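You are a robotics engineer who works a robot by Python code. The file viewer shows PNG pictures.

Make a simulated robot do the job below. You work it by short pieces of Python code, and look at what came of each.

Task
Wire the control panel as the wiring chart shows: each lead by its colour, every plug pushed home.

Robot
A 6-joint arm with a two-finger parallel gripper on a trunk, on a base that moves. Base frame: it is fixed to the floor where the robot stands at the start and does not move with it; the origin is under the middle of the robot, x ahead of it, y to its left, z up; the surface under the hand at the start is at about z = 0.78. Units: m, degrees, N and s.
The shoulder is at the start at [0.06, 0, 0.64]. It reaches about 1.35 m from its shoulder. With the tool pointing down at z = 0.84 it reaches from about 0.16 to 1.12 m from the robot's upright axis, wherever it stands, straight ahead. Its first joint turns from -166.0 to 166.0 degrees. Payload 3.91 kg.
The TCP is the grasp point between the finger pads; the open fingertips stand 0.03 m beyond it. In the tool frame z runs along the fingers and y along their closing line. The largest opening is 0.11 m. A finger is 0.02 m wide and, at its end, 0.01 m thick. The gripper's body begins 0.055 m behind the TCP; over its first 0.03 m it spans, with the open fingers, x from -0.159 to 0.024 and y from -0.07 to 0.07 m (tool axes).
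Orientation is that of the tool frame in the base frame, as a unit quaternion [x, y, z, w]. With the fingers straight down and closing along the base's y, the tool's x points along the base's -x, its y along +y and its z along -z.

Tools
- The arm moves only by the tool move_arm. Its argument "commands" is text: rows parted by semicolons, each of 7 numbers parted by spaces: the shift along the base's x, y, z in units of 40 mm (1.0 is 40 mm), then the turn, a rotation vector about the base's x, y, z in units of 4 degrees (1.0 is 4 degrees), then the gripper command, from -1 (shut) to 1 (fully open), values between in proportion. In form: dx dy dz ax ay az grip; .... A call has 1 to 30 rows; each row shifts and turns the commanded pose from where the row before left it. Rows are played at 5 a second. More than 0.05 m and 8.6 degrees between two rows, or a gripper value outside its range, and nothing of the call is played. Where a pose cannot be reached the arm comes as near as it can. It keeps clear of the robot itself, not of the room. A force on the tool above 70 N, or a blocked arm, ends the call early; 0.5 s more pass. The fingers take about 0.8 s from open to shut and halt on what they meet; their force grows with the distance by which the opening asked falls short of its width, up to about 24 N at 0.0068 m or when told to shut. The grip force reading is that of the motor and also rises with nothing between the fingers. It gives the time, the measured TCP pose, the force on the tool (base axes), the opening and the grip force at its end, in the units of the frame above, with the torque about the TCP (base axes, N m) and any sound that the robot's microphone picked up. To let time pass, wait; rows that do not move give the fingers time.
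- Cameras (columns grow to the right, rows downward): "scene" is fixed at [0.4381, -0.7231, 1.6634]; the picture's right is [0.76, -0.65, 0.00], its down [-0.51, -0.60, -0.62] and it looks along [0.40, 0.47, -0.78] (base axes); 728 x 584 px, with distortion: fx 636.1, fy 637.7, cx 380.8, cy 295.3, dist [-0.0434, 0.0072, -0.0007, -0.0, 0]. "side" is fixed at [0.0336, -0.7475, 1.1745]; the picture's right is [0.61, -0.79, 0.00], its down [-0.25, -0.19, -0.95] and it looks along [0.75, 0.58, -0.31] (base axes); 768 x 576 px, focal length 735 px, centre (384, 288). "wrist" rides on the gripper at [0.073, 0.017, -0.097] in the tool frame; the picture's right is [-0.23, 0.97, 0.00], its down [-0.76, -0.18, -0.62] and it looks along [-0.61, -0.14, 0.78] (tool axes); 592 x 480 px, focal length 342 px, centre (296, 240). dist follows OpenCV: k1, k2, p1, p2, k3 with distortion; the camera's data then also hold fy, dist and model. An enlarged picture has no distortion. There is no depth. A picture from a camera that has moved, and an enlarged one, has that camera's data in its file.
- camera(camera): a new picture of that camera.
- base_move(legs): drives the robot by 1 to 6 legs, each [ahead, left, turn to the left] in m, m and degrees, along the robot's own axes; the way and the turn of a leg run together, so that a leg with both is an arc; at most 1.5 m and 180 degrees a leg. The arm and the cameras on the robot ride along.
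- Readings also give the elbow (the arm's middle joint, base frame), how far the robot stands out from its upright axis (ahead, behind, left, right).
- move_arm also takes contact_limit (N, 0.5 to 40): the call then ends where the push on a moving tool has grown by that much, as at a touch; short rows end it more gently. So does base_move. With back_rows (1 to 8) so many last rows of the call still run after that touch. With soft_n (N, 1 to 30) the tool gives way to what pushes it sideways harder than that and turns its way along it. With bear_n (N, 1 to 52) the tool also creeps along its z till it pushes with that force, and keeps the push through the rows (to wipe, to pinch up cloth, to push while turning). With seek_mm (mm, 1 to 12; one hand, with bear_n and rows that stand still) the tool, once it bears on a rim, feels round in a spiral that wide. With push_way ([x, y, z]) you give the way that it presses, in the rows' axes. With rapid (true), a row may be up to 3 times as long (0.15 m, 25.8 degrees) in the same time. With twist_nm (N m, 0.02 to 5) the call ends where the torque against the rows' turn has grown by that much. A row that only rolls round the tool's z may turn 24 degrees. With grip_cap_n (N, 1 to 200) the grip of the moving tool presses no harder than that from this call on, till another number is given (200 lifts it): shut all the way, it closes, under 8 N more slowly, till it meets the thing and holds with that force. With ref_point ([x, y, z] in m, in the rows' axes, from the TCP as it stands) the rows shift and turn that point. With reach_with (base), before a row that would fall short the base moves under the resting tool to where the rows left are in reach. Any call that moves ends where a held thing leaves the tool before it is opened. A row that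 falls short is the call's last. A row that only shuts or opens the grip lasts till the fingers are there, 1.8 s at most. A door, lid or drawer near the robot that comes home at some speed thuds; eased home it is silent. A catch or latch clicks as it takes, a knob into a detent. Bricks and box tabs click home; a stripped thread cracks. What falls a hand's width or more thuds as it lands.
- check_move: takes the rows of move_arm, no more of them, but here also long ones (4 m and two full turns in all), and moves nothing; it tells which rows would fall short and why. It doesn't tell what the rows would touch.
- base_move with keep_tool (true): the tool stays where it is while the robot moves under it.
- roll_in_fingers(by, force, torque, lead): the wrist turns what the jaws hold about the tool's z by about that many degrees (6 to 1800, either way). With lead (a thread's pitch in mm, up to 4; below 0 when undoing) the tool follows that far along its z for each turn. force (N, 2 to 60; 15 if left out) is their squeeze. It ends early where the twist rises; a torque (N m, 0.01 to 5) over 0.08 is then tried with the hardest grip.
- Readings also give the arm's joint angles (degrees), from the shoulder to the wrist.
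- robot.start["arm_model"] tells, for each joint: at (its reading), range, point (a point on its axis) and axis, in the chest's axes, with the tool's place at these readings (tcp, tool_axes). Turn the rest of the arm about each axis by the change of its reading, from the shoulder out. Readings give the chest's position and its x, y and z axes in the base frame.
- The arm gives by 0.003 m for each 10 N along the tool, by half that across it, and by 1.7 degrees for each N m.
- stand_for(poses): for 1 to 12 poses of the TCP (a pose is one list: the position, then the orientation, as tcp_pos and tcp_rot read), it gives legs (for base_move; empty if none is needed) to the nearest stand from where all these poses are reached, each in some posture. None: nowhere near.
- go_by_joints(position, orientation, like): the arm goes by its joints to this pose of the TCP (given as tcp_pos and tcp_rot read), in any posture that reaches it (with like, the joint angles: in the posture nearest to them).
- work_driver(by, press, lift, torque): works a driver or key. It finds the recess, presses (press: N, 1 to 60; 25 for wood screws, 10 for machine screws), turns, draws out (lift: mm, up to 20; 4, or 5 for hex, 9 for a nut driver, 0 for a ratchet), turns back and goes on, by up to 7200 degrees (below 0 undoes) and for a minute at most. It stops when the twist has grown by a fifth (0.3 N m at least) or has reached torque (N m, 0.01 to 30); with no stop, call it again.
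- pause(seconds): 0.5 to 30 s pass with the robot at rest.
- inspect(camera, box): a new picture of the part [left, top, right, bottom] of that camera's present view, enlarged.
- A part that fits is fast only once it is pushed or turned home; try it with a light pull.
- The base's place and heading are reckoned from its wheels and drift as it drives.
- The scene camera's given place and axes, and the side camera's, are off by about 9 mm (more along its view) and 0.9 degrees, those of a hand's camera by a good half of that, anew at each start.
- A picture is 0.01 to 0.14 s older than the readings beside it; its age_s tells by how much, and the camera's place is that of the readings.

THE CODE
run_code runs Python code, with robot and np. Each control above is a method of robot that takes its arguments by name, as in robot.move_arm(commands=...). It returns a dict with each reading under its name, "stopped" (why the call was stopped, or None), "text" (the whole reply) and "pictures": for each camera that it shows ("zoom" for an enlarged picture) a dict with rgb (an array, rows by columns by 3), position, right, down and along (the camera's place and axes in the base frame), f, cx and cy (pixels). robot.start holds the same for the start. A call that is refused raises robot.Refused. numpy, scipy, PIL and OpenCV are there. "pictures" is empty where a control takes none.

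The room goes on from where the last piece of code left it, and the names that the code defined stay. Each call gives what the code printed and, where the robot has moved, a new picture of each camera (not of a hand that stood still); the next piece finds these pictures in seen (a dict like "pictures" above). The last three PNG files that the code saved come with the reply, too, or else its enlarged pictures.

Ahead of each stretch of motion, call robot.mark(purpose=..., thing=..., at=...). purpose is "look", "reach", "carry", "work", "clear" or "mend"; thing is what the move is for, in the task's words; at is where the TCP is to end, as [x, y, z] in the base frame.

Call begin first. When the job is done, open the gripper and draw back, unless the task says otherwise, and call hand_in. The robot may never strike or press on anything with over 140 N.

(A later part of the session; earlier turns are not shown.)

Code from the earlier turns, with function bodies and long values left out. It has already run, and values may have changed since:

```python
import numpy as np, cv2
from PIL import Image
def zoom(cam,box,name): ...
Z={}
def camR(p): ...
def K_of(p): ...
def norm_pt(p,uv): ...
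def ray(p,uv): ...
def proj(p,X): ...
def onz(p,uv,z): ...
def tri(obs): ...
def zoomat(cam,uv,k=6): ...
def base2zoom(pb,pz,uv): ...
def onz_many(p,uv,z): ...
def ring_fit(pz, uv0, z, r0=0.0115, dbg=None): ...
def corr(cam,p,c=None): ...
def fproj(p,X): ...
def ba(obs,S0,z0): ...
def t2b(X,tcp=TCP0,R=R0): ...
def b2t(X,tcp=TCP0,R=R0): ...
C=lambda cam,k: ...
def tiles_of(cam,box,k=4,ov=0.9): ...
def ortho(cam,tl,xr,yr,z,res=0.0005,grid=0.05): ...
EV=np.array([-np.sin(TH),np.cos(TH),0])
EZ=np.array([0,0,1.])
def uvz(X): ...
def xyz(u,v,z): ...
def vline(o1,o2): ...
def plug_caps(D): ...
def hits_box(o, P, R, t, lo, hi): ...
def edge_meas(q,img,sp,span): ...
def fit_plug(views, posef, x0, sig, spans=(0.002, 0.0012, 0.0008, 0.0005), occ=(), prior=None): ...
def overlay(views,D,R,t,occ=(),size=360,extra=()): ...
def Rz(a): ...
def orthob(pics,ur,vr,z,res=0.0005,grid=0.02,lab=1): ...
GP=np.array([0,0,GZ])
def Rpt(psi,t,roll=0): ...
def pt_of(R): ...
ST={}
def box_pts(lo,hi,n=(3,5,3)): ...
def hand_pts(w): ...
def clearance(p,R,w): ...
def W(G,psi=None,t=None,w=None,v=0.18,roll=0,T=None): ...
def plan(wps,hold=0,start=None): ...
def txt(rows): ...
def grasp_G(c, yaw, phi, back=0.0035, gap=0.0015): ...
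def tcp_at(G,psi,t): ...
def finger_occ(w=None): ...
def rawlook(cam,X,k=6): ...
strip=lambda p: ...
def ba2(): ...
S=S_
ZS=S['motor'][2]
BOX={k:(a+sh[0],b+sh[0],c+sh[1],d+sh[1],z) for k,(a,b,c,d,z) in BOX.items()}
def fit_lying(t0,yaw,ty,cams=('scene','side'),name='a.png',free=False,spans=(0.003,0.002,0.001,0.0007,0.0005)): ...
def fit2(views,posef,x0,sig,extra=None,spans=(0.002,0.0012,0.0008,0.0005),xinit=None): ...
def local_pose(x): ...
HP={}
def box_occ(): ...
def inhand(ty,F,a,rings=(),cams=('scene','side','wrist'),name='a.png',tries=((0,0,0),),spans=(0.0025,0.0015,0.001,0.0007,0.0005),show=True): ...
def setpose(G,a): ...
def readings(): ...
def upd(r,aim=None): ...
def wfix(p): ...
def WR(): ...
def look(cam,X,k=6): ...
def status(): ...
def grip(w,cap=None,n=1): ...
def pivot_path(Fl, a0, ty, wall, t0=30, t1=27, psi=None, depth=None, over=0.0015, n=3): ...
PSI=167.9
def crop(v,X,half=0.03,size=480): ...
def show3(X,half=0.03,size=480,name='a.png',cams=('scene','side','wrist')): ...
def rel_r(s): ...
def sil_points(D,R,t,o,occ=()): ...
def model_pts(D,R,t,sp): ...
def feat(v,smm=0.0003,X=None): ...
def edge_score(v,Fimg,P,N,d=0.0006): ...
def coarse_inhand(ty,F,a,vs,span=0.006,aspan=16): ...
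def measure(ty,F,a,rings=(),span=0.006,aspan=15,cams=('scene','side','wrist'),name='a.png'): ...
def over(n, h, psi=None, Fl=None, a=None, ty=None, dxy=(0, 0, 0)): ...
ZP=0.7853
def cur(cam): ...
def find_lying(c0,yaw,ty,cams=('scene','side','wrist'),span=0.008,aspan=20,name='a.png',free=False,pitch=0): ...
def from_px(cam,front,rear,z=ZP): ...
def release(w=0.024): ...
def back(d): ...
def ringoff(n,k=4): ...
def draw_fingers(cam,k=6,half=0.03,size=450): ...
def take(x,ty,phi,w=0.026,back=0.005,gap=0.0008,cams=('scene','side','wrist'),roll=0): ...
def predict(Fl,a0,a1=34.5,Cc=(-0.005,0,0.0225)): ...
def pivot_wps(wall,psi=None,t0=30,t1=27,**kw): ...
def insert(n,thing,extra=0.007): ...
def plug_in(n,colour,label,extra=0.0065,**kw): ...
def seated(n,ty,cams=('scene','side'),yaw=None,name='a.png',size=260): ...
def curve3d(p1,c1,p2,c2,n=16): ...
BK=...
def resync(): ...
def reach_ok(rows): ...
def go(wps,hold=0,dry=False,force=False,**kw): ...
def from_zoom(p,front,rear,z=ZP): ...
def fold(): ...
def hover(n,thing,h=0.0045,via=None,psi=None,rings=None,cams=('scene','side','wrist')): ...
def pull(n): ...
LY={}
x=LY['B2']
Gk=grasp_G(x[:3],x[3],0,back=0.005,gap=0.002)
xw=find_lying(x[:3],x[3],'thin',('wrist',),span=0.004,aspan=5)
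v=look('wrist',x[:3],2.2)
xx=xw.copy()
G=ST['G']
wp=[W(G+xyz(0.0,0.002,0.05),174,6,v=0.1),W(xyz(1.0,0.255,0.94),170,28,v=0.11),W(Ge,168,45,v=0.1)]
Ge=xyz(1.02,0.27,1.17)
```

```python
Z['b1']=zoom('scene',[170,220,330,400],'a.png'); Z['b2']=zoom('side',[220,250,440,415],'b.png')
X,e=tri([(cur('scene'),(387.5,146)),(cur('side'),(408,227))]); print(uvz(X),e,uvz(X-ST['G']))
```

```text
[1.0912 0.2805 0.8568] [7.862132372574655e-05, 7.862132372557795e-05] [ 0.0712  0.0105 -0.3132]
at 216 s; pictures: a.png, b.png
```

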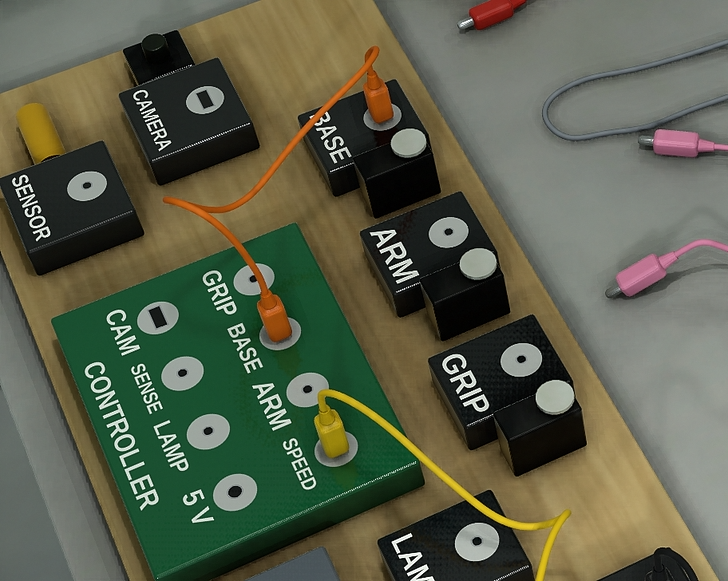

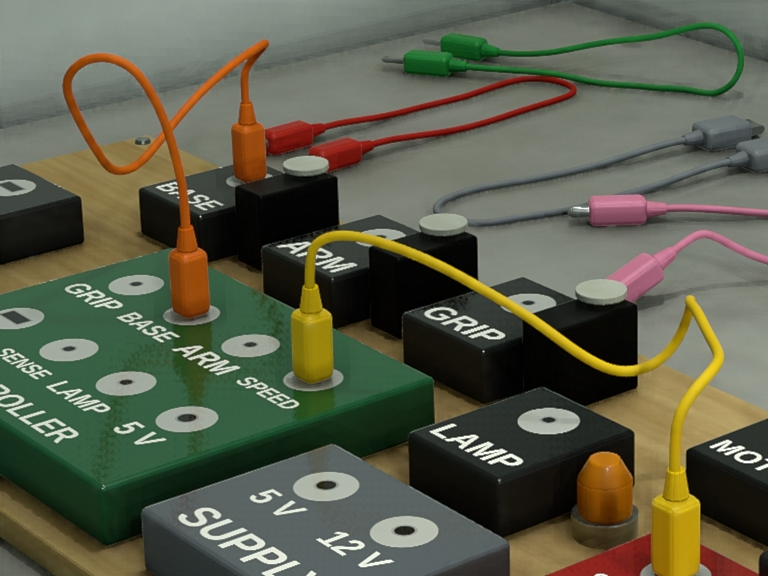

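```python
CAB={'black':BK}
CAB['orange']=curve3d(C('scene','b1'),[(268,290),(255,258),(230,228),(195,207),(166,200),(185,205),(212,210),(245,200),(280,160),(320,110),(355,75),(376,55),(375,47),(368,55),(372,70)],
  C('side','b2'),[(185,227),(178,160),(160,105),(130,68),(100,57),(72,70),(68,95),(85,135),(110,167),(135,163),(175,120),(220,75),(255,48),(266,43),(250,62),(246,103)],24)
CAB['yellow']=curve3d(C('scene','b1'),[(325,410),(323,396),(335,393),(375,410),(420,455),(470,500),(510,524),(545,525),(567,513),(555,535),(541,580)],
  C('side','b2'),[(310,285),(312,250),(335,236),(380,242),(450,272),(520,320),(580,360),(630,372),(670,350),(691,298),(708,330),(719,357),(705,380)],20)
CAB['yellow']=np.vstack([CAB['yellow'],np.linspace(CAB['yellow'][-1],S['drvspeed']+EZ*0.045,6)])
for k in ('orange','yellow'): print(k); print(np.round(uvz(CAB[k]),3).tolist())
HB={'finger':([-.01,-.024,-.055],[.01,.024,.03]),'body':([-.03,-.07,-.11],[.024,.07,-.055]),'cam':([.058,-.003,-.135],[.102,.04,-.088]),'stalk':([.02,0,-.15],[.07,.03,-.115]),'copper':([-.159,-.03,-.125],[-.105,.05,-.053]),'arm':([-.11,-.015,-.145],[-.03,.03,-.105]),'wrist':([-.05,-.05,-.26],[.05,.05,-.11])}
def cable_clear(G,psi,t,roll=0):
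    R=Rpt(psi,t,roll); p=np.array(G)-R@GP; out={}
    for k,X in CAB.items():
        X=np.vstack([np.linspace(a,b,4) for a,b in zip(X[:-1],X[1:])]); Q=(X-p)@R
        for n,(lo,hi) in HB.items():
            A=np.maximum(np.array(lo)-Q,Q-np.array(hi)); d=np.where(A.max(1)>0,np.linalg.norm(np.maximum(A,0),axis=1),A.max(1)).min()
            if d<0.012: out[k+'/'+n]=round(float(d)*1000)
    return out
def path_cables(pl):
    out={}
    for y in pl['Y'][1:]:
        for k,v in cable_clear(y[:3],*y[3:6]).items(): out[k]=min(v,out.get(k,99))
    return out
for n in ('arm','carm','grip','cgrip','lamp','clamp','c5v','csense','ccam','camera','sensor','sup5','sup12','drv12'):
    print(n,[(psi,cable_clear(over(n,-0.0134,psi,np.array([0.005,0,0.043]),35,'thin'),psi,35)) for psi in (128,168,208)])
```

```text
orange
[[0.658, 0.056, 0.847], [0.658, 0.058, 0.857], [0.657, 0.057, 0.869], [0.655, 0.058, 0.881], [0.652, 0.058, 0.893], [0.647, 0.061, 0.903], [0.64, 0.065, 0.912], [0.633, 0.072, 0.913], [0.629, 0.081, 0.907], [0.633, 0.091, 0.893], [0.641, 0.098, 0.878], [0.651, 0.104, 0.865], [0.663, 0.11, 0.857], [0.674, 0.115, 0.856], [0.684, 0.116, 0.863], [0.694, 0.121, 0.866], [0.703, 0.124, 0.869], [0.714, 0.13, 0.872], [0.724, 0.135, 0.875], [0.735, 0.14, 0.877], [0.747, 0.145, 0.879], [0.759, 0.154, 0.877], [0.758, 0.166, 0.863], [0.76, 0.173, 0.847]]
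yellow
[[0.658, -0.027, 0.849], [0.658, -0.029, 0.862], [0.666, -0.037, 0.867], [0.673, -0.047, 0.867], [0.679, -0.056, 0.863], [0.683, -0.066, 0.861], [0.687, -0.077, 0.857], [0.692, -0.086, 0.852], [0.696, -0.094, 0.847], [0.701, -0.104, 0.841], [0.707, -0.11, 0.835], [0.715, -0.119, 0.832], [0.724, -0.123, 0.83], [0.735, -0.128, 0.836], [0.733, -0.137, 0.852], [0.729, -0.145, 0.86], [0.72, -0.156, 0.864], [0.713, -0.166, 0.866], [0.712, -0.17, 0.858], [0.714, -0.162, 0.843], [0.714, -0.162, 0.843], [0.703, -0.173, 0.846], [0.691, -0.184, 0.849], [0.679, -0.195, 0.852], [0.668, -0.207, 0.855], [0.656, -0.218, 0.858]]
arm [(128, {'orange/body': 9}), (168, {'orange/cam': -4, 'orange/stalk': 4, 'orange/wrist': 1}), (208, {'orange/body': 4})]
carm [(128, {'orange/finger': 7, 'orange/body': -16}), (168, {'orange/body': 3}), (208, {'yellow/finger': 7})]
grip [(128, {'orange/cam': -5, 'orange/stalk': 10}), (168, {}), (208, {})]
cgrip [(128, {'orange/finger': 5}), (168, {'orange/finger': 9, 'orange/body': 3}), (208, {'orange/finger': 3, 'orange/body': -3})]
lamp [(128, {'yellow/finger': -10}), (168, {'yellow/finger': 2}), (208, {'yellow/finger': 1})]
clamp [(128, {'orange/body': 7}), (168, {}), (208, {})]
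c5v [(128, {}), (168, {}), (208, {})]
csense [(128, {}), (168, {}), (208, {})]
ccam [(128, {}), (168, {}), (208, {})]
camera [(128, {}), (168, {}), (208, {})]
sensor [(128, {}), (168, {}), (208, {})]
sup5 [(128, {}), (168, {}), (208, {})]
sup12 [(128, {}), (168, {}), (208, {})]
drv12 [(128, {}), (168, {}), (208, {})]
at 216 s; pictures: none, as the robot has not moved
```

```python
pw_,pv,h=pivot_wps(xyz(BOX['grip'][1],-0.018,ZS),t0=37,t1=29)
wp=[W(xyz(0.93,0.215,1.14),PSI,43,v=0.1),W(xyz(0.895,0.198,1.095),PSI,40,v=0.06),W(xyz(0.85,0.16,1.02),PSI,38,v=0.1),W(xyz(0.825,0.04,0.93),PSI,37,v=0.13),W(pv[0][0]-h*0.008+EZ*0.024+EV*0.003,PSI,37,v=0.12)]+pw_
pl=plan(wp); print(pl['cl'],path_cables(pl))
```

```text
{'finger': (0.0123, 'sv1'), 'body': (0.0479, 'sv1'), 'copper': (0.0892, 'back'), 'cam': (0.0534, 'ctl'), 'wrist': (0.0802, 'left')} {'yellow/cam': 7}
at 216 s; pictures: none, as the robot has not moved
```

```python
robot.mark(purpose='carry',thing='blue lead, first plug: tip it upright on the way to ARM',at=tcp_at(pv[-1][0],PSI,29))
r=go(wp)
Fp,ap=predict(HP['Fl'],HP['a'],36)
xh=measure('thin',Fp,ap,['grip'],span=0.005,aspan=10)
```

```text
t 224.7 G [ 0.7764 -0.018   0.8362] [167.9  29.    0. ] | read-cmd [ 0.2 -1.1  1. ] [ 0.8 -2.1  2. ] [ 0.1  0.1 -0.2] | F [ 1.2 -0.8  0.3] w 0.0118 gf 7.0 
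  coarse [((35.2), (4.4), (43.4), 38.5), ((33.9), (4.4), (43.4), 36.0), ((30.5), (5.1), (43.4), 41.0)]
  ring grip [-1.05  0.5   0.  ] 10.42 90 True
  inhand F [ 5.04 -0.01 43.23] a,yaw,roll [37.8 -0.2  0.6] dp [ 0.24 -0.35  0.69] {'scene': '11/11', 'side': '17/17', 'wrist': '31/31'} sd [0.27 0.55] 0.3
  tip uvz [ 0.7789 -0.0184  0.8054] axis [-0.1537 -0.0047 -0.9881] finger gap mm 7.4 g 17.3
at 225 s; pictures: scene, wrist, side, a.png
```

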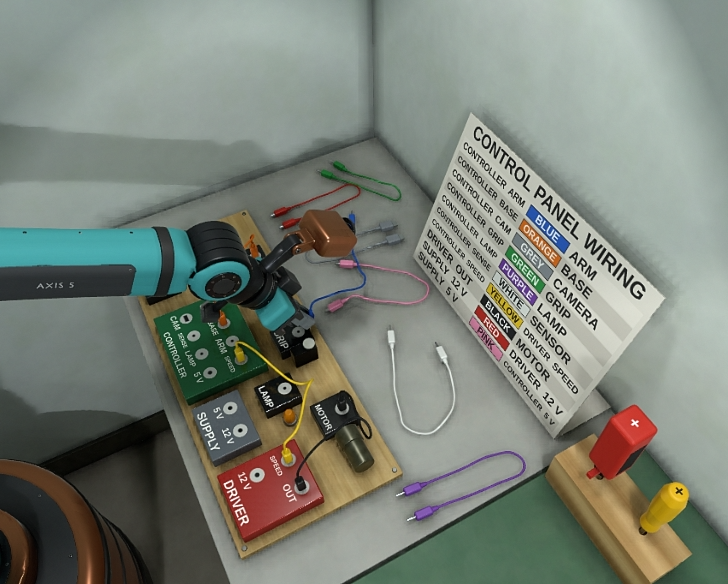

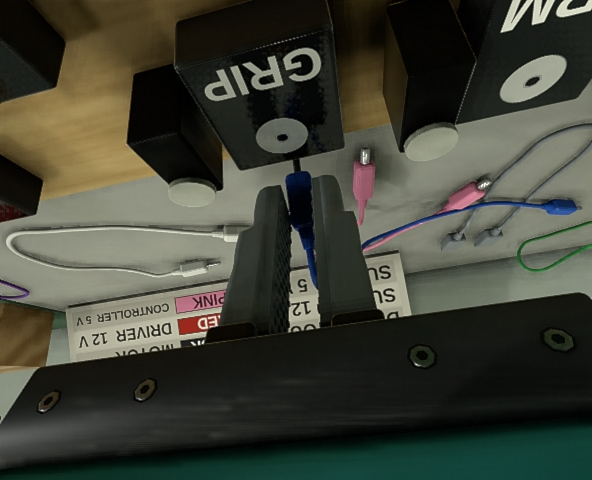

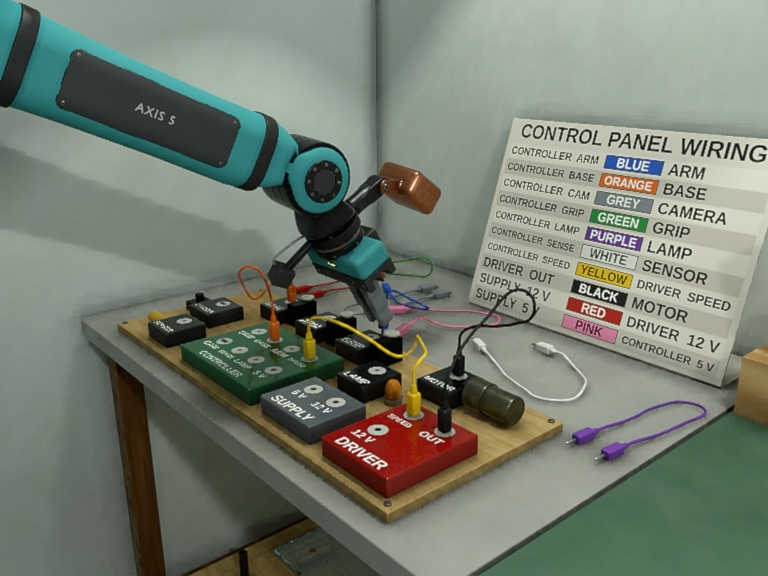

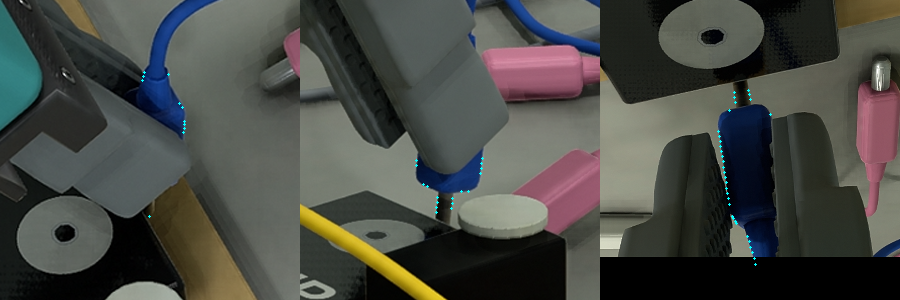

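```python
for k,vv in (('sv1',-0.0605),('sv2',0.0345),('sv3',0.1295)): BOX[k]=(0.728,0.774,vv-0.0105,vv+0.0105,0.830)
via=lambda Gt,a:[W(xyz(0.775,0.015,0.874),185,a,v=0.07),W(Gt+xyz(0.004,-0.006,0.02),203,a,v=0.07)]
Gt=over('arm',0.0045,205); pl=plan([W(np.r_[ST['G'][:2],Gt[2]],None,36,v=0.04)]+via(Gt,38.5)+[W(Gt,205,38.5,v=0.05),W(Gt-EZ*0.018,205,38.5)]); print(pl['cl'],path_cables(pl))
r=plug_in('arm','blue','ARM',via=via,psi=205)
```

```text
{'finger': (0.0057, 'sv2'), 'body': (0.0526, 'sv2'), 'copper': (0.1394, 'sv3'), 'cam': (0.055, 'ctl'), 'wrist': (0.1124, 'ctl')} {'orange/body': -2}
t 228.2 G [0.7531 0.0701 0.8483] [205.   38.5   0. ] | read-cmd [ 0.1 -0.7  0.1] [-0.4 -1.9  1. ] [ 0.1 -0.3 -0.5] | F [-0.   0.1 -0.3] w 0.0109 gf 23.9 
  ring arm [ 0.45 -0.88  0.  ] 10.46 85 True
  inhand F [ 5.64  0.02 42.96] a,yaw,roll [41.9  0.2  0.6] dp [-0.56  0.8   0.08] {'side': '27/31', 'wrist': '32/32'} sd [0.28 0.61] 0.98
  tip uvz [0.7572 0.0745 0.8176] axis [-0.0488 -0.0321 -0.9983] finger gap mm 6.7 g 17.0
tip-socket [-1.73  0.    4.43] F moved [ 0.6  0.  -0.3]
t 230.9 G [0.7548 0.07   0.824 ] [205.   38.5   0. ] | read-cmd [-1.2 -2.1  6.6] [-1.3 -1.7  6.9] [ 0.1  0.3 -0.5] | F [-2.3  1.3 15.5] w 0.0109 gf 24.0 
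    heard: snap
t 232.2 G [0.7548 0.07   0.8327] [205.   38.5   0. ] | read-cmd [-0.6 -2.7 -1.5] [-0.2 -1.7 -1.6] [ 0.1 -0.7 -0.5] | F [-0.9 -0.5 -4.7] w 0.0109 gf 24.2 
HOLDS arm
at 232 s; pictures: scene, wrist, side, a.png, b.png
```

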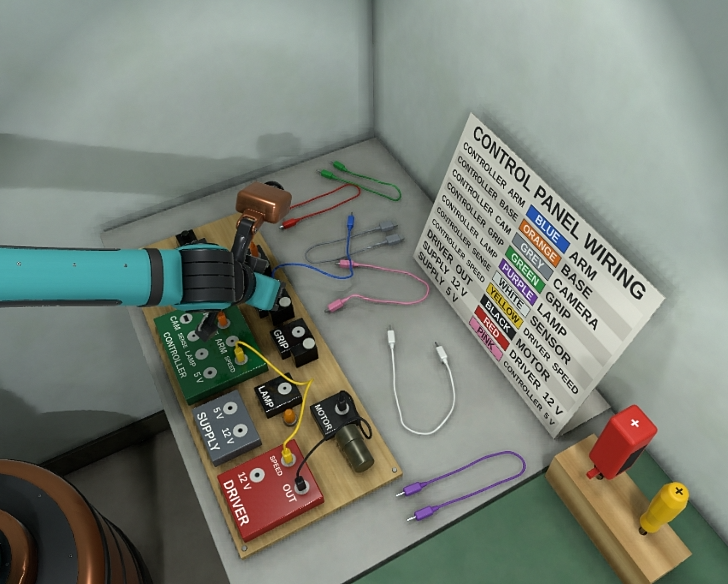

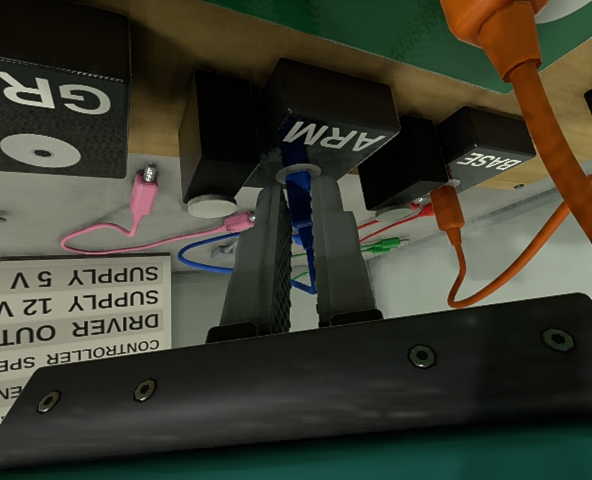

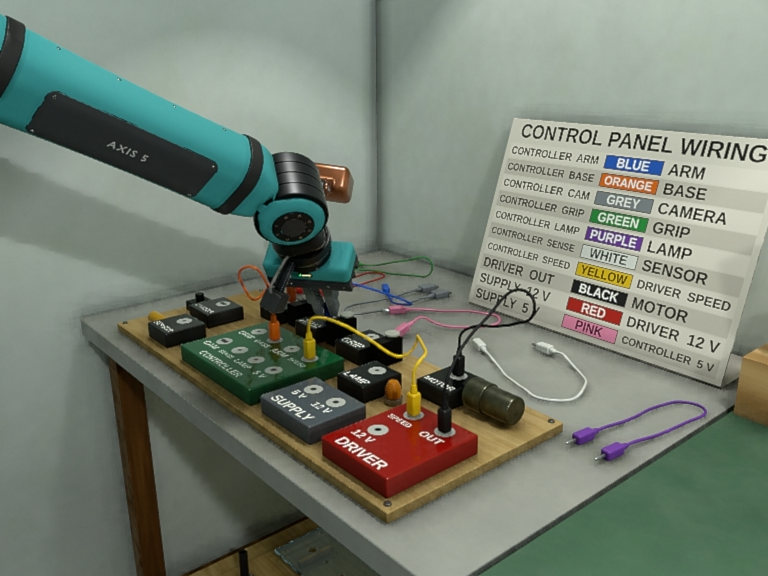

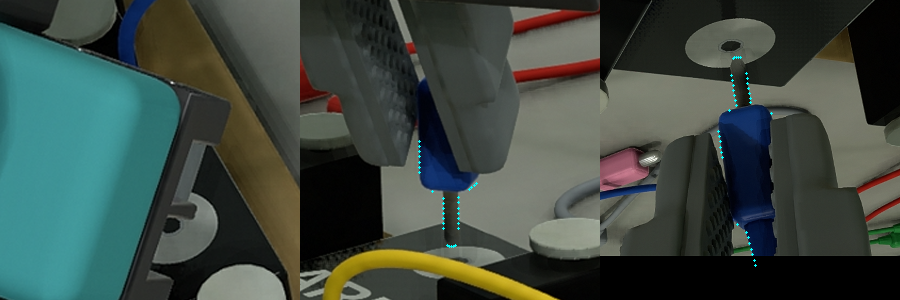

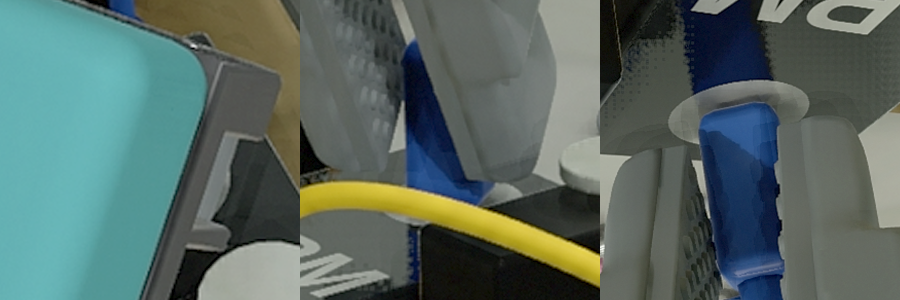

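```python
c0,yaw=from_px('scene',(351,215),(351,224)); print(uvz(c0),yaw)
xb=find_lying(c0,yaw,'thin',('scene',),span=0.006,aspan=15,name=None)
xb=find_lying(xb[:3],xb[3],'thin',('scene','side'),span=0.002,aspan=5,free=True)
Z['b1']=zoom('scene',[270,190,410,310],'b.png')
```

```text
[0.9638 0.1958 0.7853] 50.95129894869052
plug uvz [0.9607 0.191  0.7853] yaw,pitch,roll [45.5 -0.   0. ] {'scene': '54/56'}
plug uvz [0.9604 0.1908 0.785 ] yaw,pitch,roll [45.3 -1.8  5.1] {'scene': '57/59', 'side': '37/38'}
at 232 s; pictures: a.png, b.png
```

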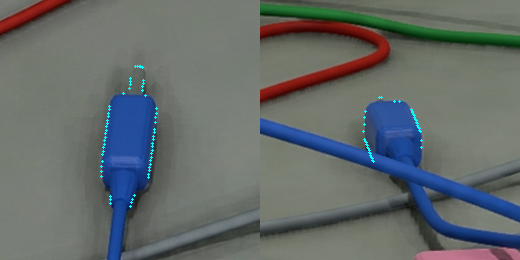

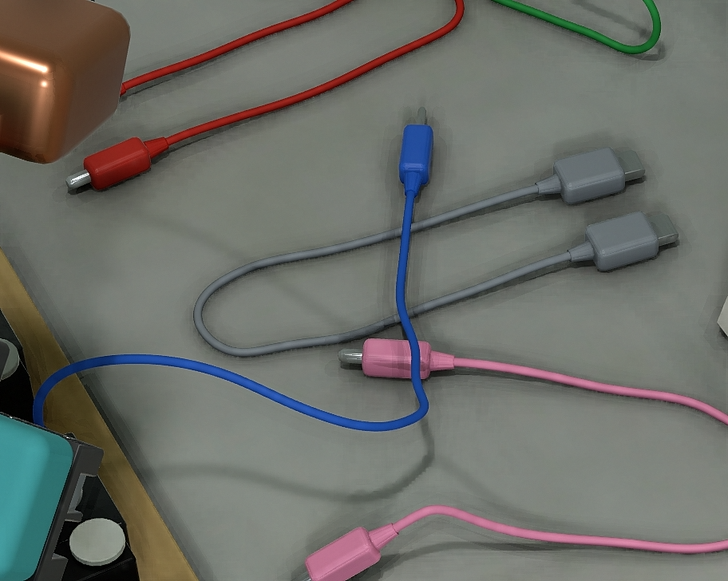

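```python
robot.mark(purpose='clear',thing='blue plug in ARM',at=tcp_at(back(0.035),*ST['a'][:2]))
release(0.021)
Gk=grasp_G(np.r_[xb[:2],ZP],xb[3],10,back=0.005,gap=0.0008)
robot.mark(purpose='reach',thing='blue lead, second plug',at=tcp_at(Gk,xb[3],-10))
wp=[W(ST['G']+EZ*0.022-ST['R'][:,2]*0.012,v=0.07),W(xyz(0.785,0.075,0.94),185,27,0.024),W(xyz(0.87,0.135,0.935),125,8),W(xyz(0.94,0.175,0.87),65,-6),W(Gk+EZ*0.03,xb[3],-10,0.024)]
pl=plan(wp); print(pl['cl'],path_cables(pl))
r=go(wp)
xw=find_lying(np.r_[xb[:2],ZP],xb[3],'thin',('wrist',),span=0.004,aspan=7.5)
```

```text
t 233.1 G [0.7548 0.07   0.8317] [205.   38.5   0. ] | read-cmd [0.6 0.1 1.2] [ 0.3 -1.5  1.3] [ 0.  -0.1 -0.3] | F [ 1.1 -0.2 -0.2] w 0.021 gf 0.1 
{'finger': (0.0046, 'sv2'), 'body': (0.0587, 'sv1'), 'copper': (0.084, 'sv2'), 'cam': (0.0613, 'ctl'), 'wrist': (0.1094, 'chart')} {'orange/body': 1}
t 240.4 G [0.9577 0.1866 0.8168] [ 45.3 -10.    0. ] | read-cmd [-0.6 -2.  -0.4] [-0.8 -2.4  1.9] [-0.2 -0.2 -0.1] | F [ 0.4  0.7 -1.3] w 0.024 gf 0.0 
plug uvz [0.9626 0.1911 0.7853] yaw,pitch,roll [45.4  0.  -0. ] {'wrist': '69/72'}
at 240 s; pictures: scene, wrist, side, a.png
```

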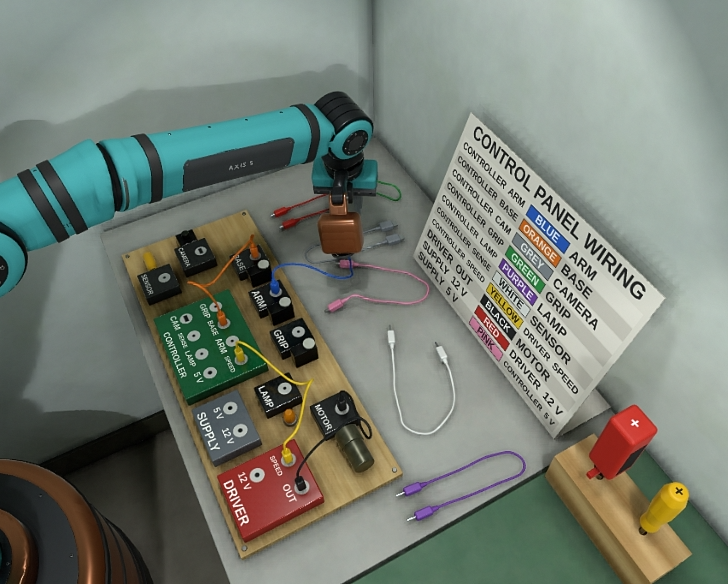

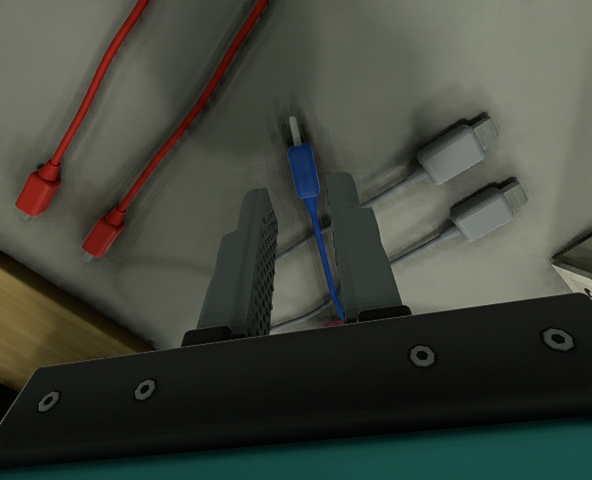

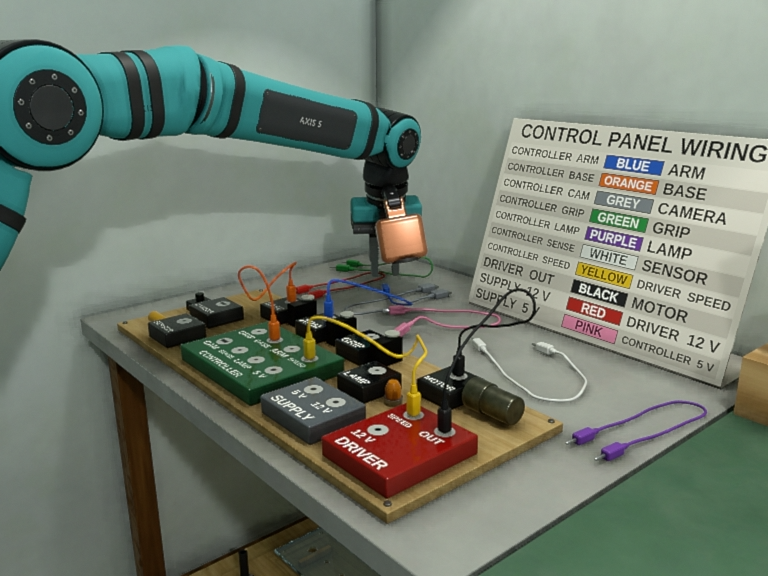

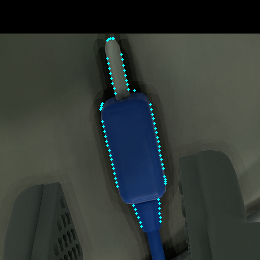

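```python
xx=xw.copy(); xx[:2]=(xw[:2]*2+xb[:2])/3; xx[2]=ZP
xh=take(xx,'thin',10,w=0.023,gap=0.001,cams=('side','wrist'))
G=ST['G']
for wall,psi in ((xyz(BOX['ctl'][1],-0.008,ZS),PSI),(xyz(BOX['ctl'][1],-0.006,ZS),176),(xyz(BOX['grip'][1],-0.012,ZS),PSI)):
    pw_,pv,h=pivot_wps(wall,psi)
    wp=[W(G+xyz(-0.003,-0.004,0.05),55,-3,v=0.1),W(xyz(0.89,0.10,0.93),105,12),W(xyz(0.81,0.01,0.915),150,25),W(pv[0][0]-h*0.008+EZ*0.024,psi,30,v=0.12)]+pw_
    pl=plan(wp); print(pl['cl'],path_cables(pl))
```

```text
t 241.6 G [0.9592 0.1867 0.787 ] [ 45.4 -10.    0. ] | read-cmd [-0.3 -1.3 -1.1] [-0.2 -2.7  1.9] [-0.3 -0.2  0. ] | F [-0.  -0.8  0.6] w 0.023 gf 0.0 
t 242.9 G [0.9592 0.1867 0.787 ] [ 45.4 -10.    0. ] | read-cmd [ 0.3 -0.6  0.8] [ 0.1 -2.7  1.9] [-0.3 -0.2 -0.2] | F [ 0.  -0.1  0. ] w 0.0117 gf 8.8 
  expected F [16.9  0.  29.9]
  inhand F [16.3  -0.04 30.43] a,yaw,roll [75.8 -0.5  0.3] dp [-0.49  0.4  -0.01] {'side': '14/17', 'wrist': '43/45'} sd [0.28 0.63] 1.35
  tip uvz [0.9748 0.2129 0.7837] axis [ 0.5242  0.8485 -0.0727] finger gap mm 6.2 g 17.1
{'finger': (0.0093, 'table'), 'body': (0.0714, 'ctl'), 'copper': (0.0697, 'table'), 'cam': (0.0714, 'ctl'), 'wrist': (0.1034, 'chart')} {'orange/body': -4, 'yellow/finger': 2}
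{'finger': (0.0082, 'grip'), 'body': (0.0714, 'ctl'), 'copper': (0.0697, 'table'), 'cam': (0.0714, 'ctl'), 'wrist': (0.1034, 'chart')} {'orange/body': -1, 'yellow/finger': 3}
{'finger': (0.0095, 'table'), 'body': (0.0545, 'sv1'), 'copper': (0.0699, 'table'), 'cam': (0.0714, 'ctl'), 'wrist': (0.1035, 'chart')} {}
at 243 s; pictures: scene, wrist, side, a.png
```

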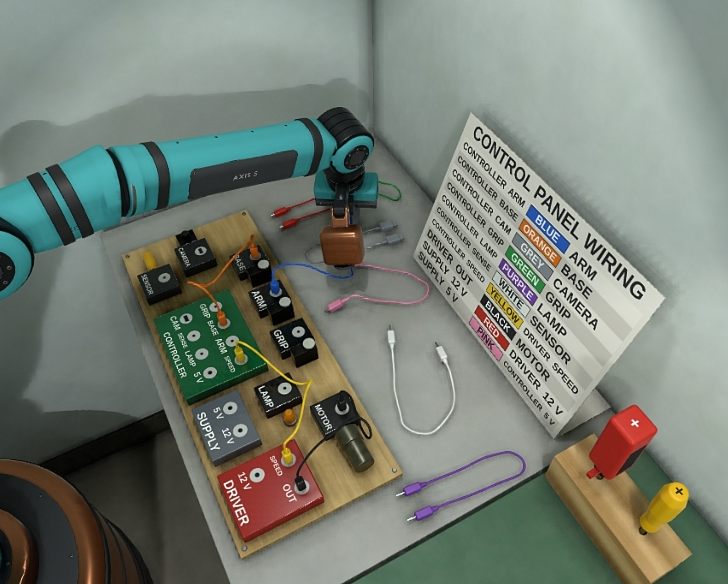

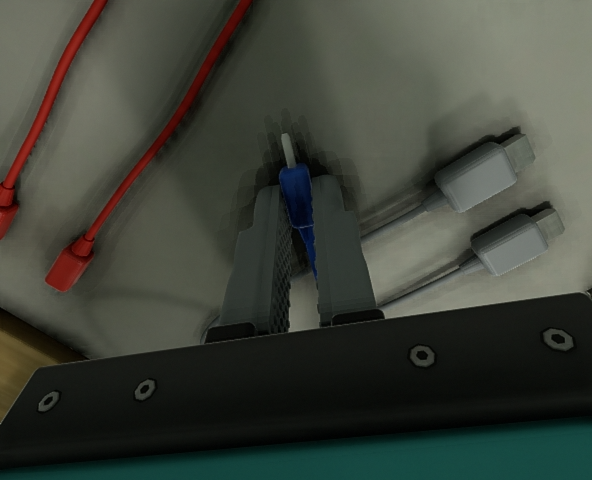

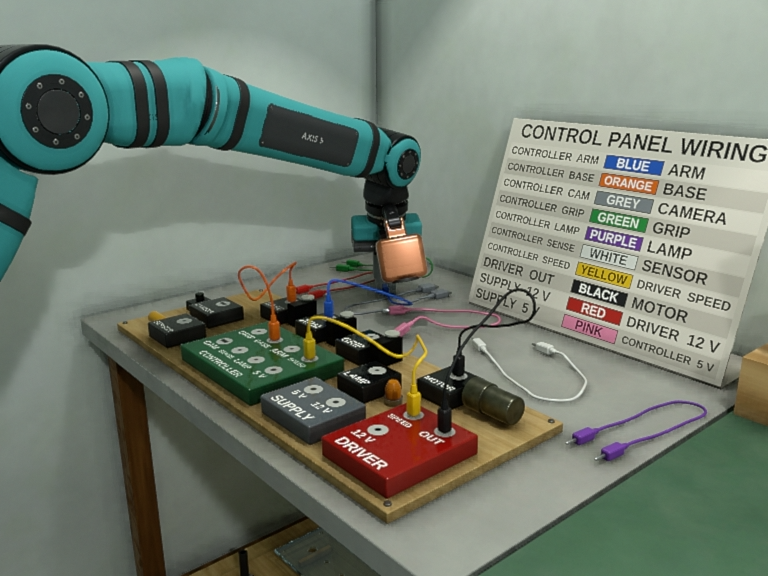

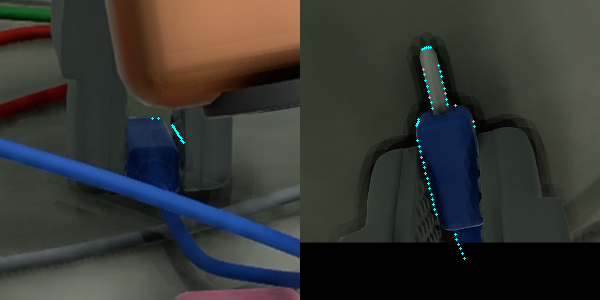

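```python
HP['Fl']=np.array([0.017,0,0.0297]); HP['a']=79.5
pw_,pv,h=pivot_wps(xyz(BOX['grip'][1],-0.012,ZS))
wp=[W(G+xyz(-0.003,-0.004,0.05),55,-3,v=0.1),W(xyz(0.895,0.10,0.925),105,12),W(xyz(0.84,0.01,0.90),150,25),W(pv[0][0]-h*0.008+EZ*0.024,PSI,30,v=0.12)]+pw_
robot.mark(purpose='carry',thing='blue lead, second plug: tip it upright on the way to CONTROLLER ARM',at=tcp_at(pv[-1][0],PSI,27))
r=go(wp)
Fp,ap=predict(HP['Fl'],HP['a'],33)
xh=measure('thin',Fp,ap,['grip'],span=0.004,aspan=10)
```

```text
t 250.2 G [ 0.7763 -0.012   0.8363] [167.9  27.    0. ] | read-cmd [-0.1 -1.2  0.4] [ 0.8 -2.2  0.8] [ 0.1 -0.1 -0.4] | F [ 1.7 -0.2 -0.7] w 0.0117 gf 8.9 
  coarse [((32.9), (3.7), (42.2), 33.0), ((31.6), (4.4), (42.2), 35.5), ((26.4), (3.7), (42.2), 30.5)]
  ring grip [-0.65  0.02  0.  ] 10.46 90 True
  inhand F [ 4.18  0.02 42.36] a,yaw,roll [33.7 -0.1  0.6] dp [0.18 0.09 0.43] {'scene': '11/11', 'side': '20/20', 'wrist': '32/32'} sd [0.27 0.57] 0.28
  tip uvz [ 0.7789 -0.0119  0.8062] axis [-0.1168 -0.0024 -0.9931] finger gap mm 7.0 g 16.6
at 250 s; pictures: scene, wrist, side, a.png
```

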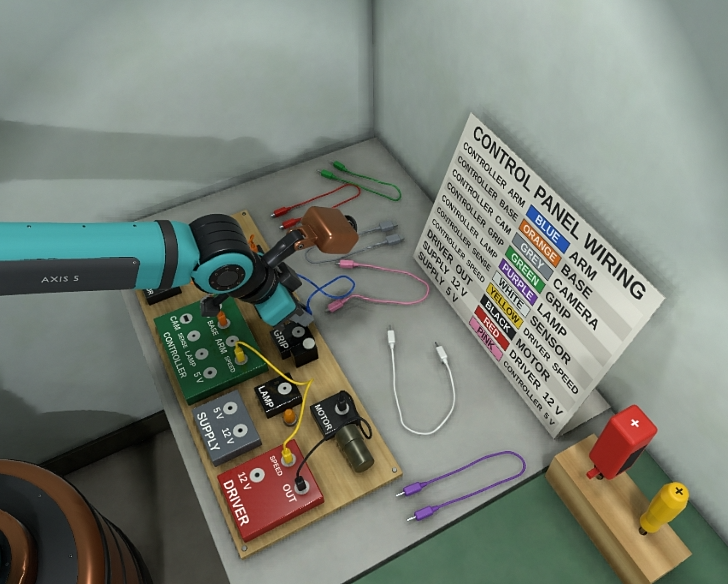

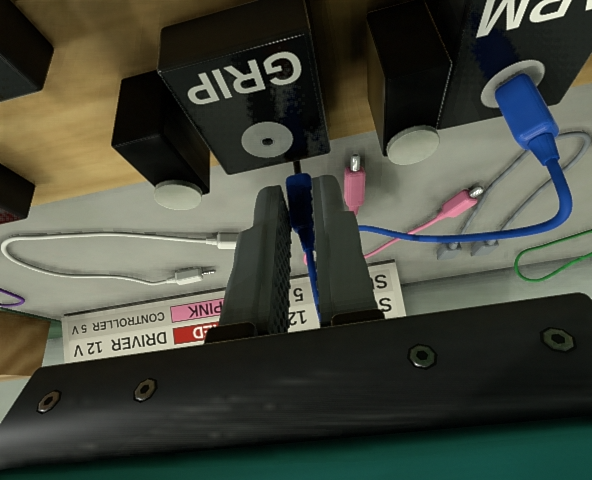

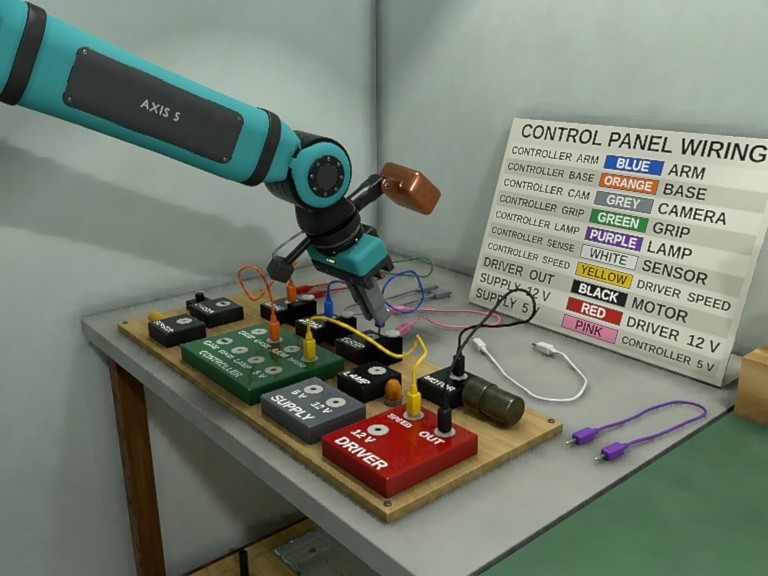

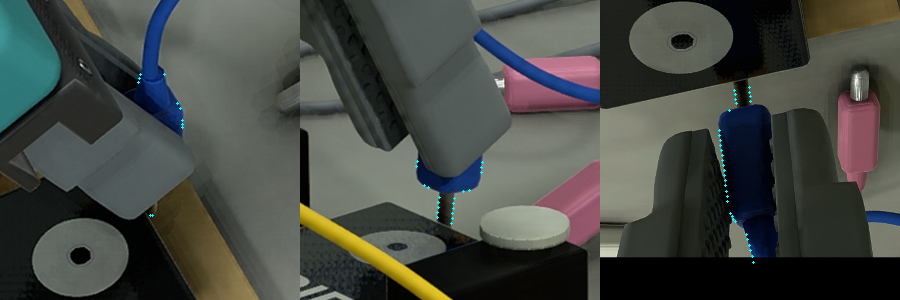

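```python
via=lambda Gt,a:[W(xyz(0.725,0.0,0.882),172,a,v=0.1),W(Gt+xyz(0.003,-0.002,0.028),176,a,v=0.09)]
Gt=over('carm',0.0045,176); pl=plan([W(np.r_[ST['G'][:2],Gt[2]],None,32,v=0.04)]+via(Gt,34.4)+[W(Gt,176,34.4,v=0.05),W(Gt-EZ*0.018,176,34.4)]); print(pl['cl'],path_cables(pl))
r=plug_in('carm','blue','CONTROLLER ARM',via=via,psi=176)
```

```text
{'finger': (0.007, 'ctl'), 'body': (0.0692, 'ctl'), 'copper': (0.1363, 'sv2'), 'cam': (0.0745, 'ctl'), 'wrist': (0.1296, 'ctl')} {'orange/body': 10}
t 253.3 G [0.6511 0.0131 0.8476] [176.   34.4   0. ] | read-cmd [-0.2 -0.5 -0.1] [-1.1 -2.1  0.7] [ 0.1 -0.3 -0.4] | F [ 0.2 -0.5 -0.5] w 0.011 gf 23.7 
  ring carm [ 0.41 -0.33  0.  ] 10.52 85 True
  inhand F [ 4.77  0.08 42.11] a,yaw,roll [33.8 -0.1  0.3] dp [-0.17  0.3  -0.1 ] {'scene': '14/16', 'side': '20/25', 'wrist': '25/27'} sd [0.27 0.61] 0.3
  tip uvz [0.6567 0.0143 0.8174] axis [ 0.0104 -0.0004 -0.9999] finger gap mm 7.2 g 16.7
tip-socket [-0.65  0.26  4.26] F moved [ 0.6  0.1 -0.2]
t 255.9 G [0.6518 0.0128 0.8234] [176.   34.4   0. ] | read-cmd [-1.4 -1.1  6.4] [-0.4 -1.7  6.6] [ 0.1  0.4 -0.4] | F [ 1.2  1.5 17.5] w 0.011 gf 24.0 
    heard: snap
t 257.2 G [0.6518 0.0128 0.8331] [176.   34.4   0. ] | read-cmd [-0.1 -0.8 -3.3] [-0.9 -1.8 -1.8] [ 0.2 -0.5 -0.5] | F [ 1.2  1.7 -4.6] w 0.011 gf 23.4 
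HOLDS carm
at 257 s; pictures: scene, wrist, side, a.png, b.png
```

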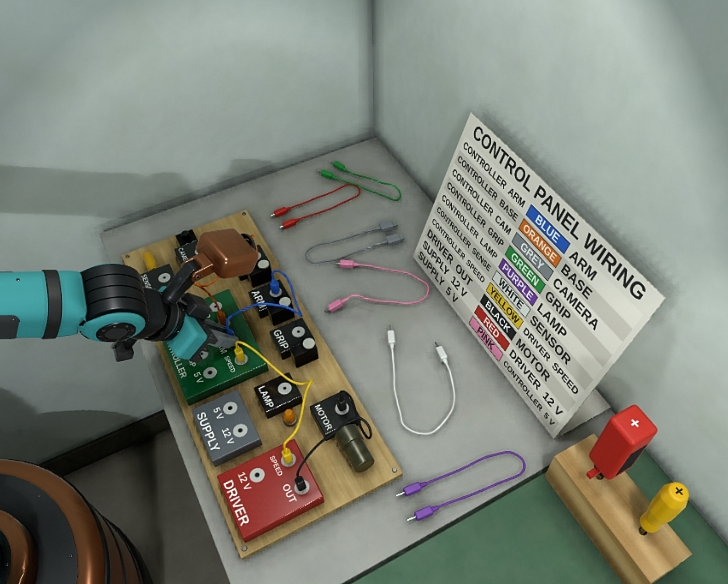

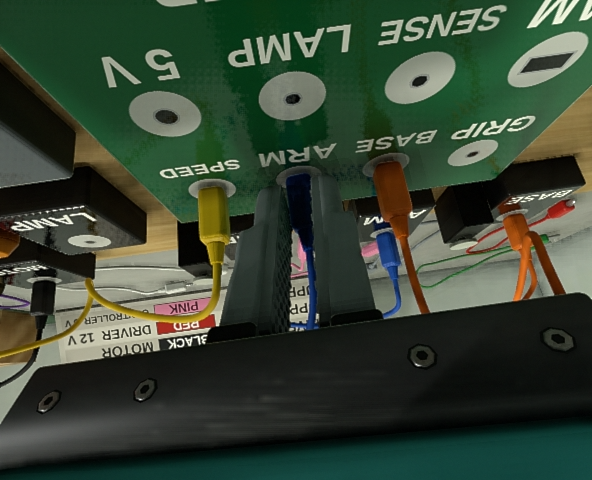

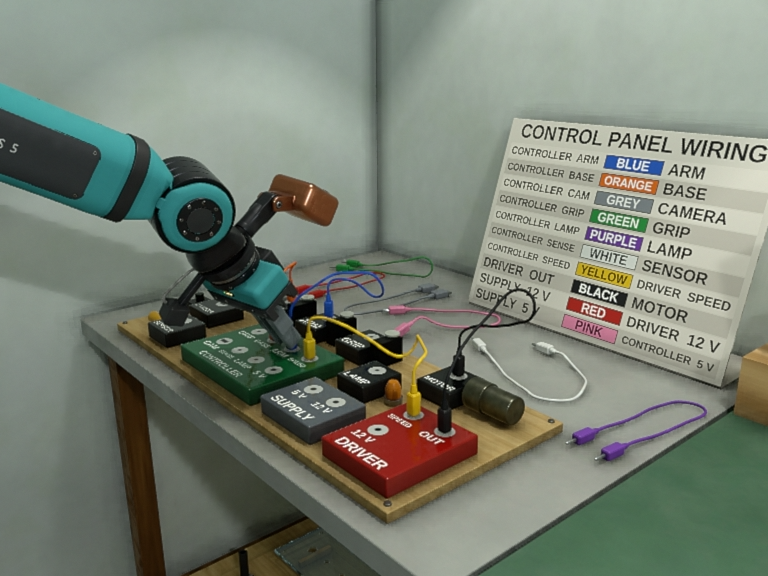

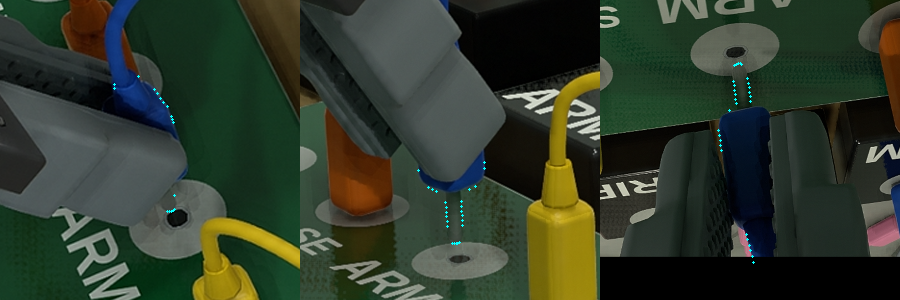

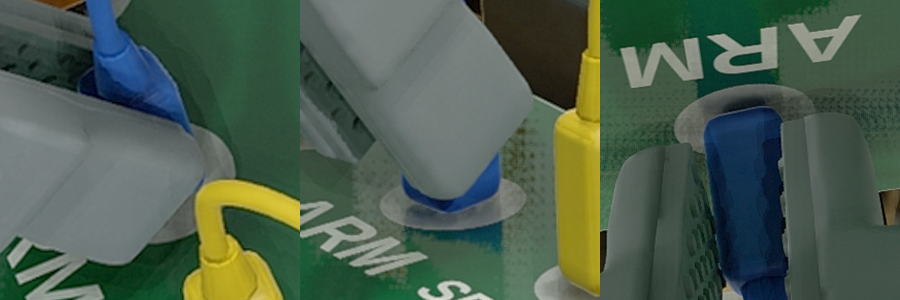

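```python
c0,yaw=from_px('scene',(325,171),(335,176)); xg=find_lying(c0,yaw,'thin',('scene','side'),span=0.006,aspan=15,name='a.png')
c0,yaw=from_px('scene',(336,162),(345,168)); xg2=find_lying(c0,yaw,'thin',('scene','side'),span=0.006,aspan=15,name='b.png')
```

```text
plug uvz [0.9794 0.3396 0.7852] yaw,pitch,roll [109.3   0.    0. ] {'scene': '59/62', 'side': '63/68'}
plug uvz [1.0131 0.3512 0.7852] yaw,pitch,roll [97.9 -0.   0. ] {'scene': '57/60', 'side': '61/64'}
at 257 s; pictures: a.png, b.png
```

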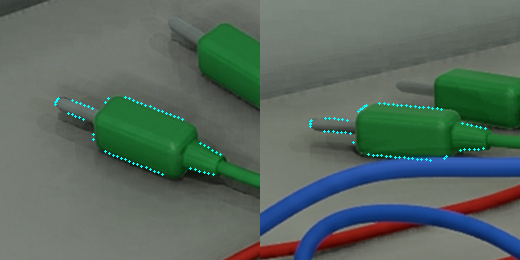

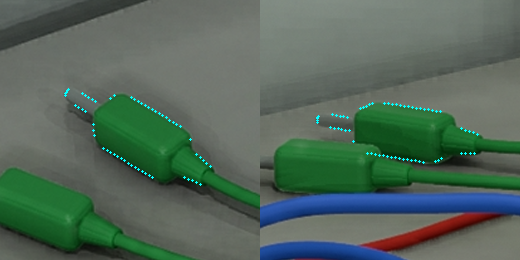

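```python
Gk=grasp_G(xg[:3],xg[3],18,back=0.005,gap=0.001)
wp=[W(back(0.04),v=0.08),W(xyz(0.66,0.04,0.975),165,27,0.024),W(xyz(0.83,0.18,0.975),135,5),W(xyz(0.965,0.305,0.87),112,-16),W(Gk+xyz(0.003,-0.005,0.03),xg[3],-18,0.023,v=0.1)]
pl=plan(wp); print(pl['cl'],path_cables(pl))
robot.mark(purpose='clear',thing='blue plug in CONTROLLER ARM',at=tcp_at(back(0.04),*ST['a'][:2]))
release(0.021)
robot.mark(purpose='reach',thing='green lead, first plug',at=tcp_at(Gk,xg[3],-18))
r=go(wp)
xw=find_lying(xg[:3],xg[3],'thin',('wrist',),span=0.004,aspan=7.5)
```

```text
{'finger': (0.0143, 'ctl'), 'body': (0.0617, 'left'), 'copper': (0.0212, 'back'), 'cam': (0.0297, 'left'), 'wrist': (0.0418, 'back')} {}
t 257.8 G [0.6518 0.0128 0.8321] [176.   34.4   0. ] | read-cmd [-0.7 -1.5  0.1] [-1.1 -2.3  0.7] [ 0.1 -0.2 -0.3] | F [0.7 0.2 0.2] w 0.0212 gf 0.0 
t 262.9 G [0.985  0.3303 0.8181] [109.3 -18.    0. ] | read-cmd [-0.4 -0.3 -0.2] [-0.  -0.5  0.6] [ 0.  -0.1 -0.2] | F [ 0.1 -0.6  0.2] w 0.0241 gf 0.0 
plug uvz [0.9826 0.3378 0.7852] yaw,pitch,roll [109.1   0.   -0. ] {'wrist': '69/74'}
at 263 s; pictures: scene, wrist, side, a.png
```

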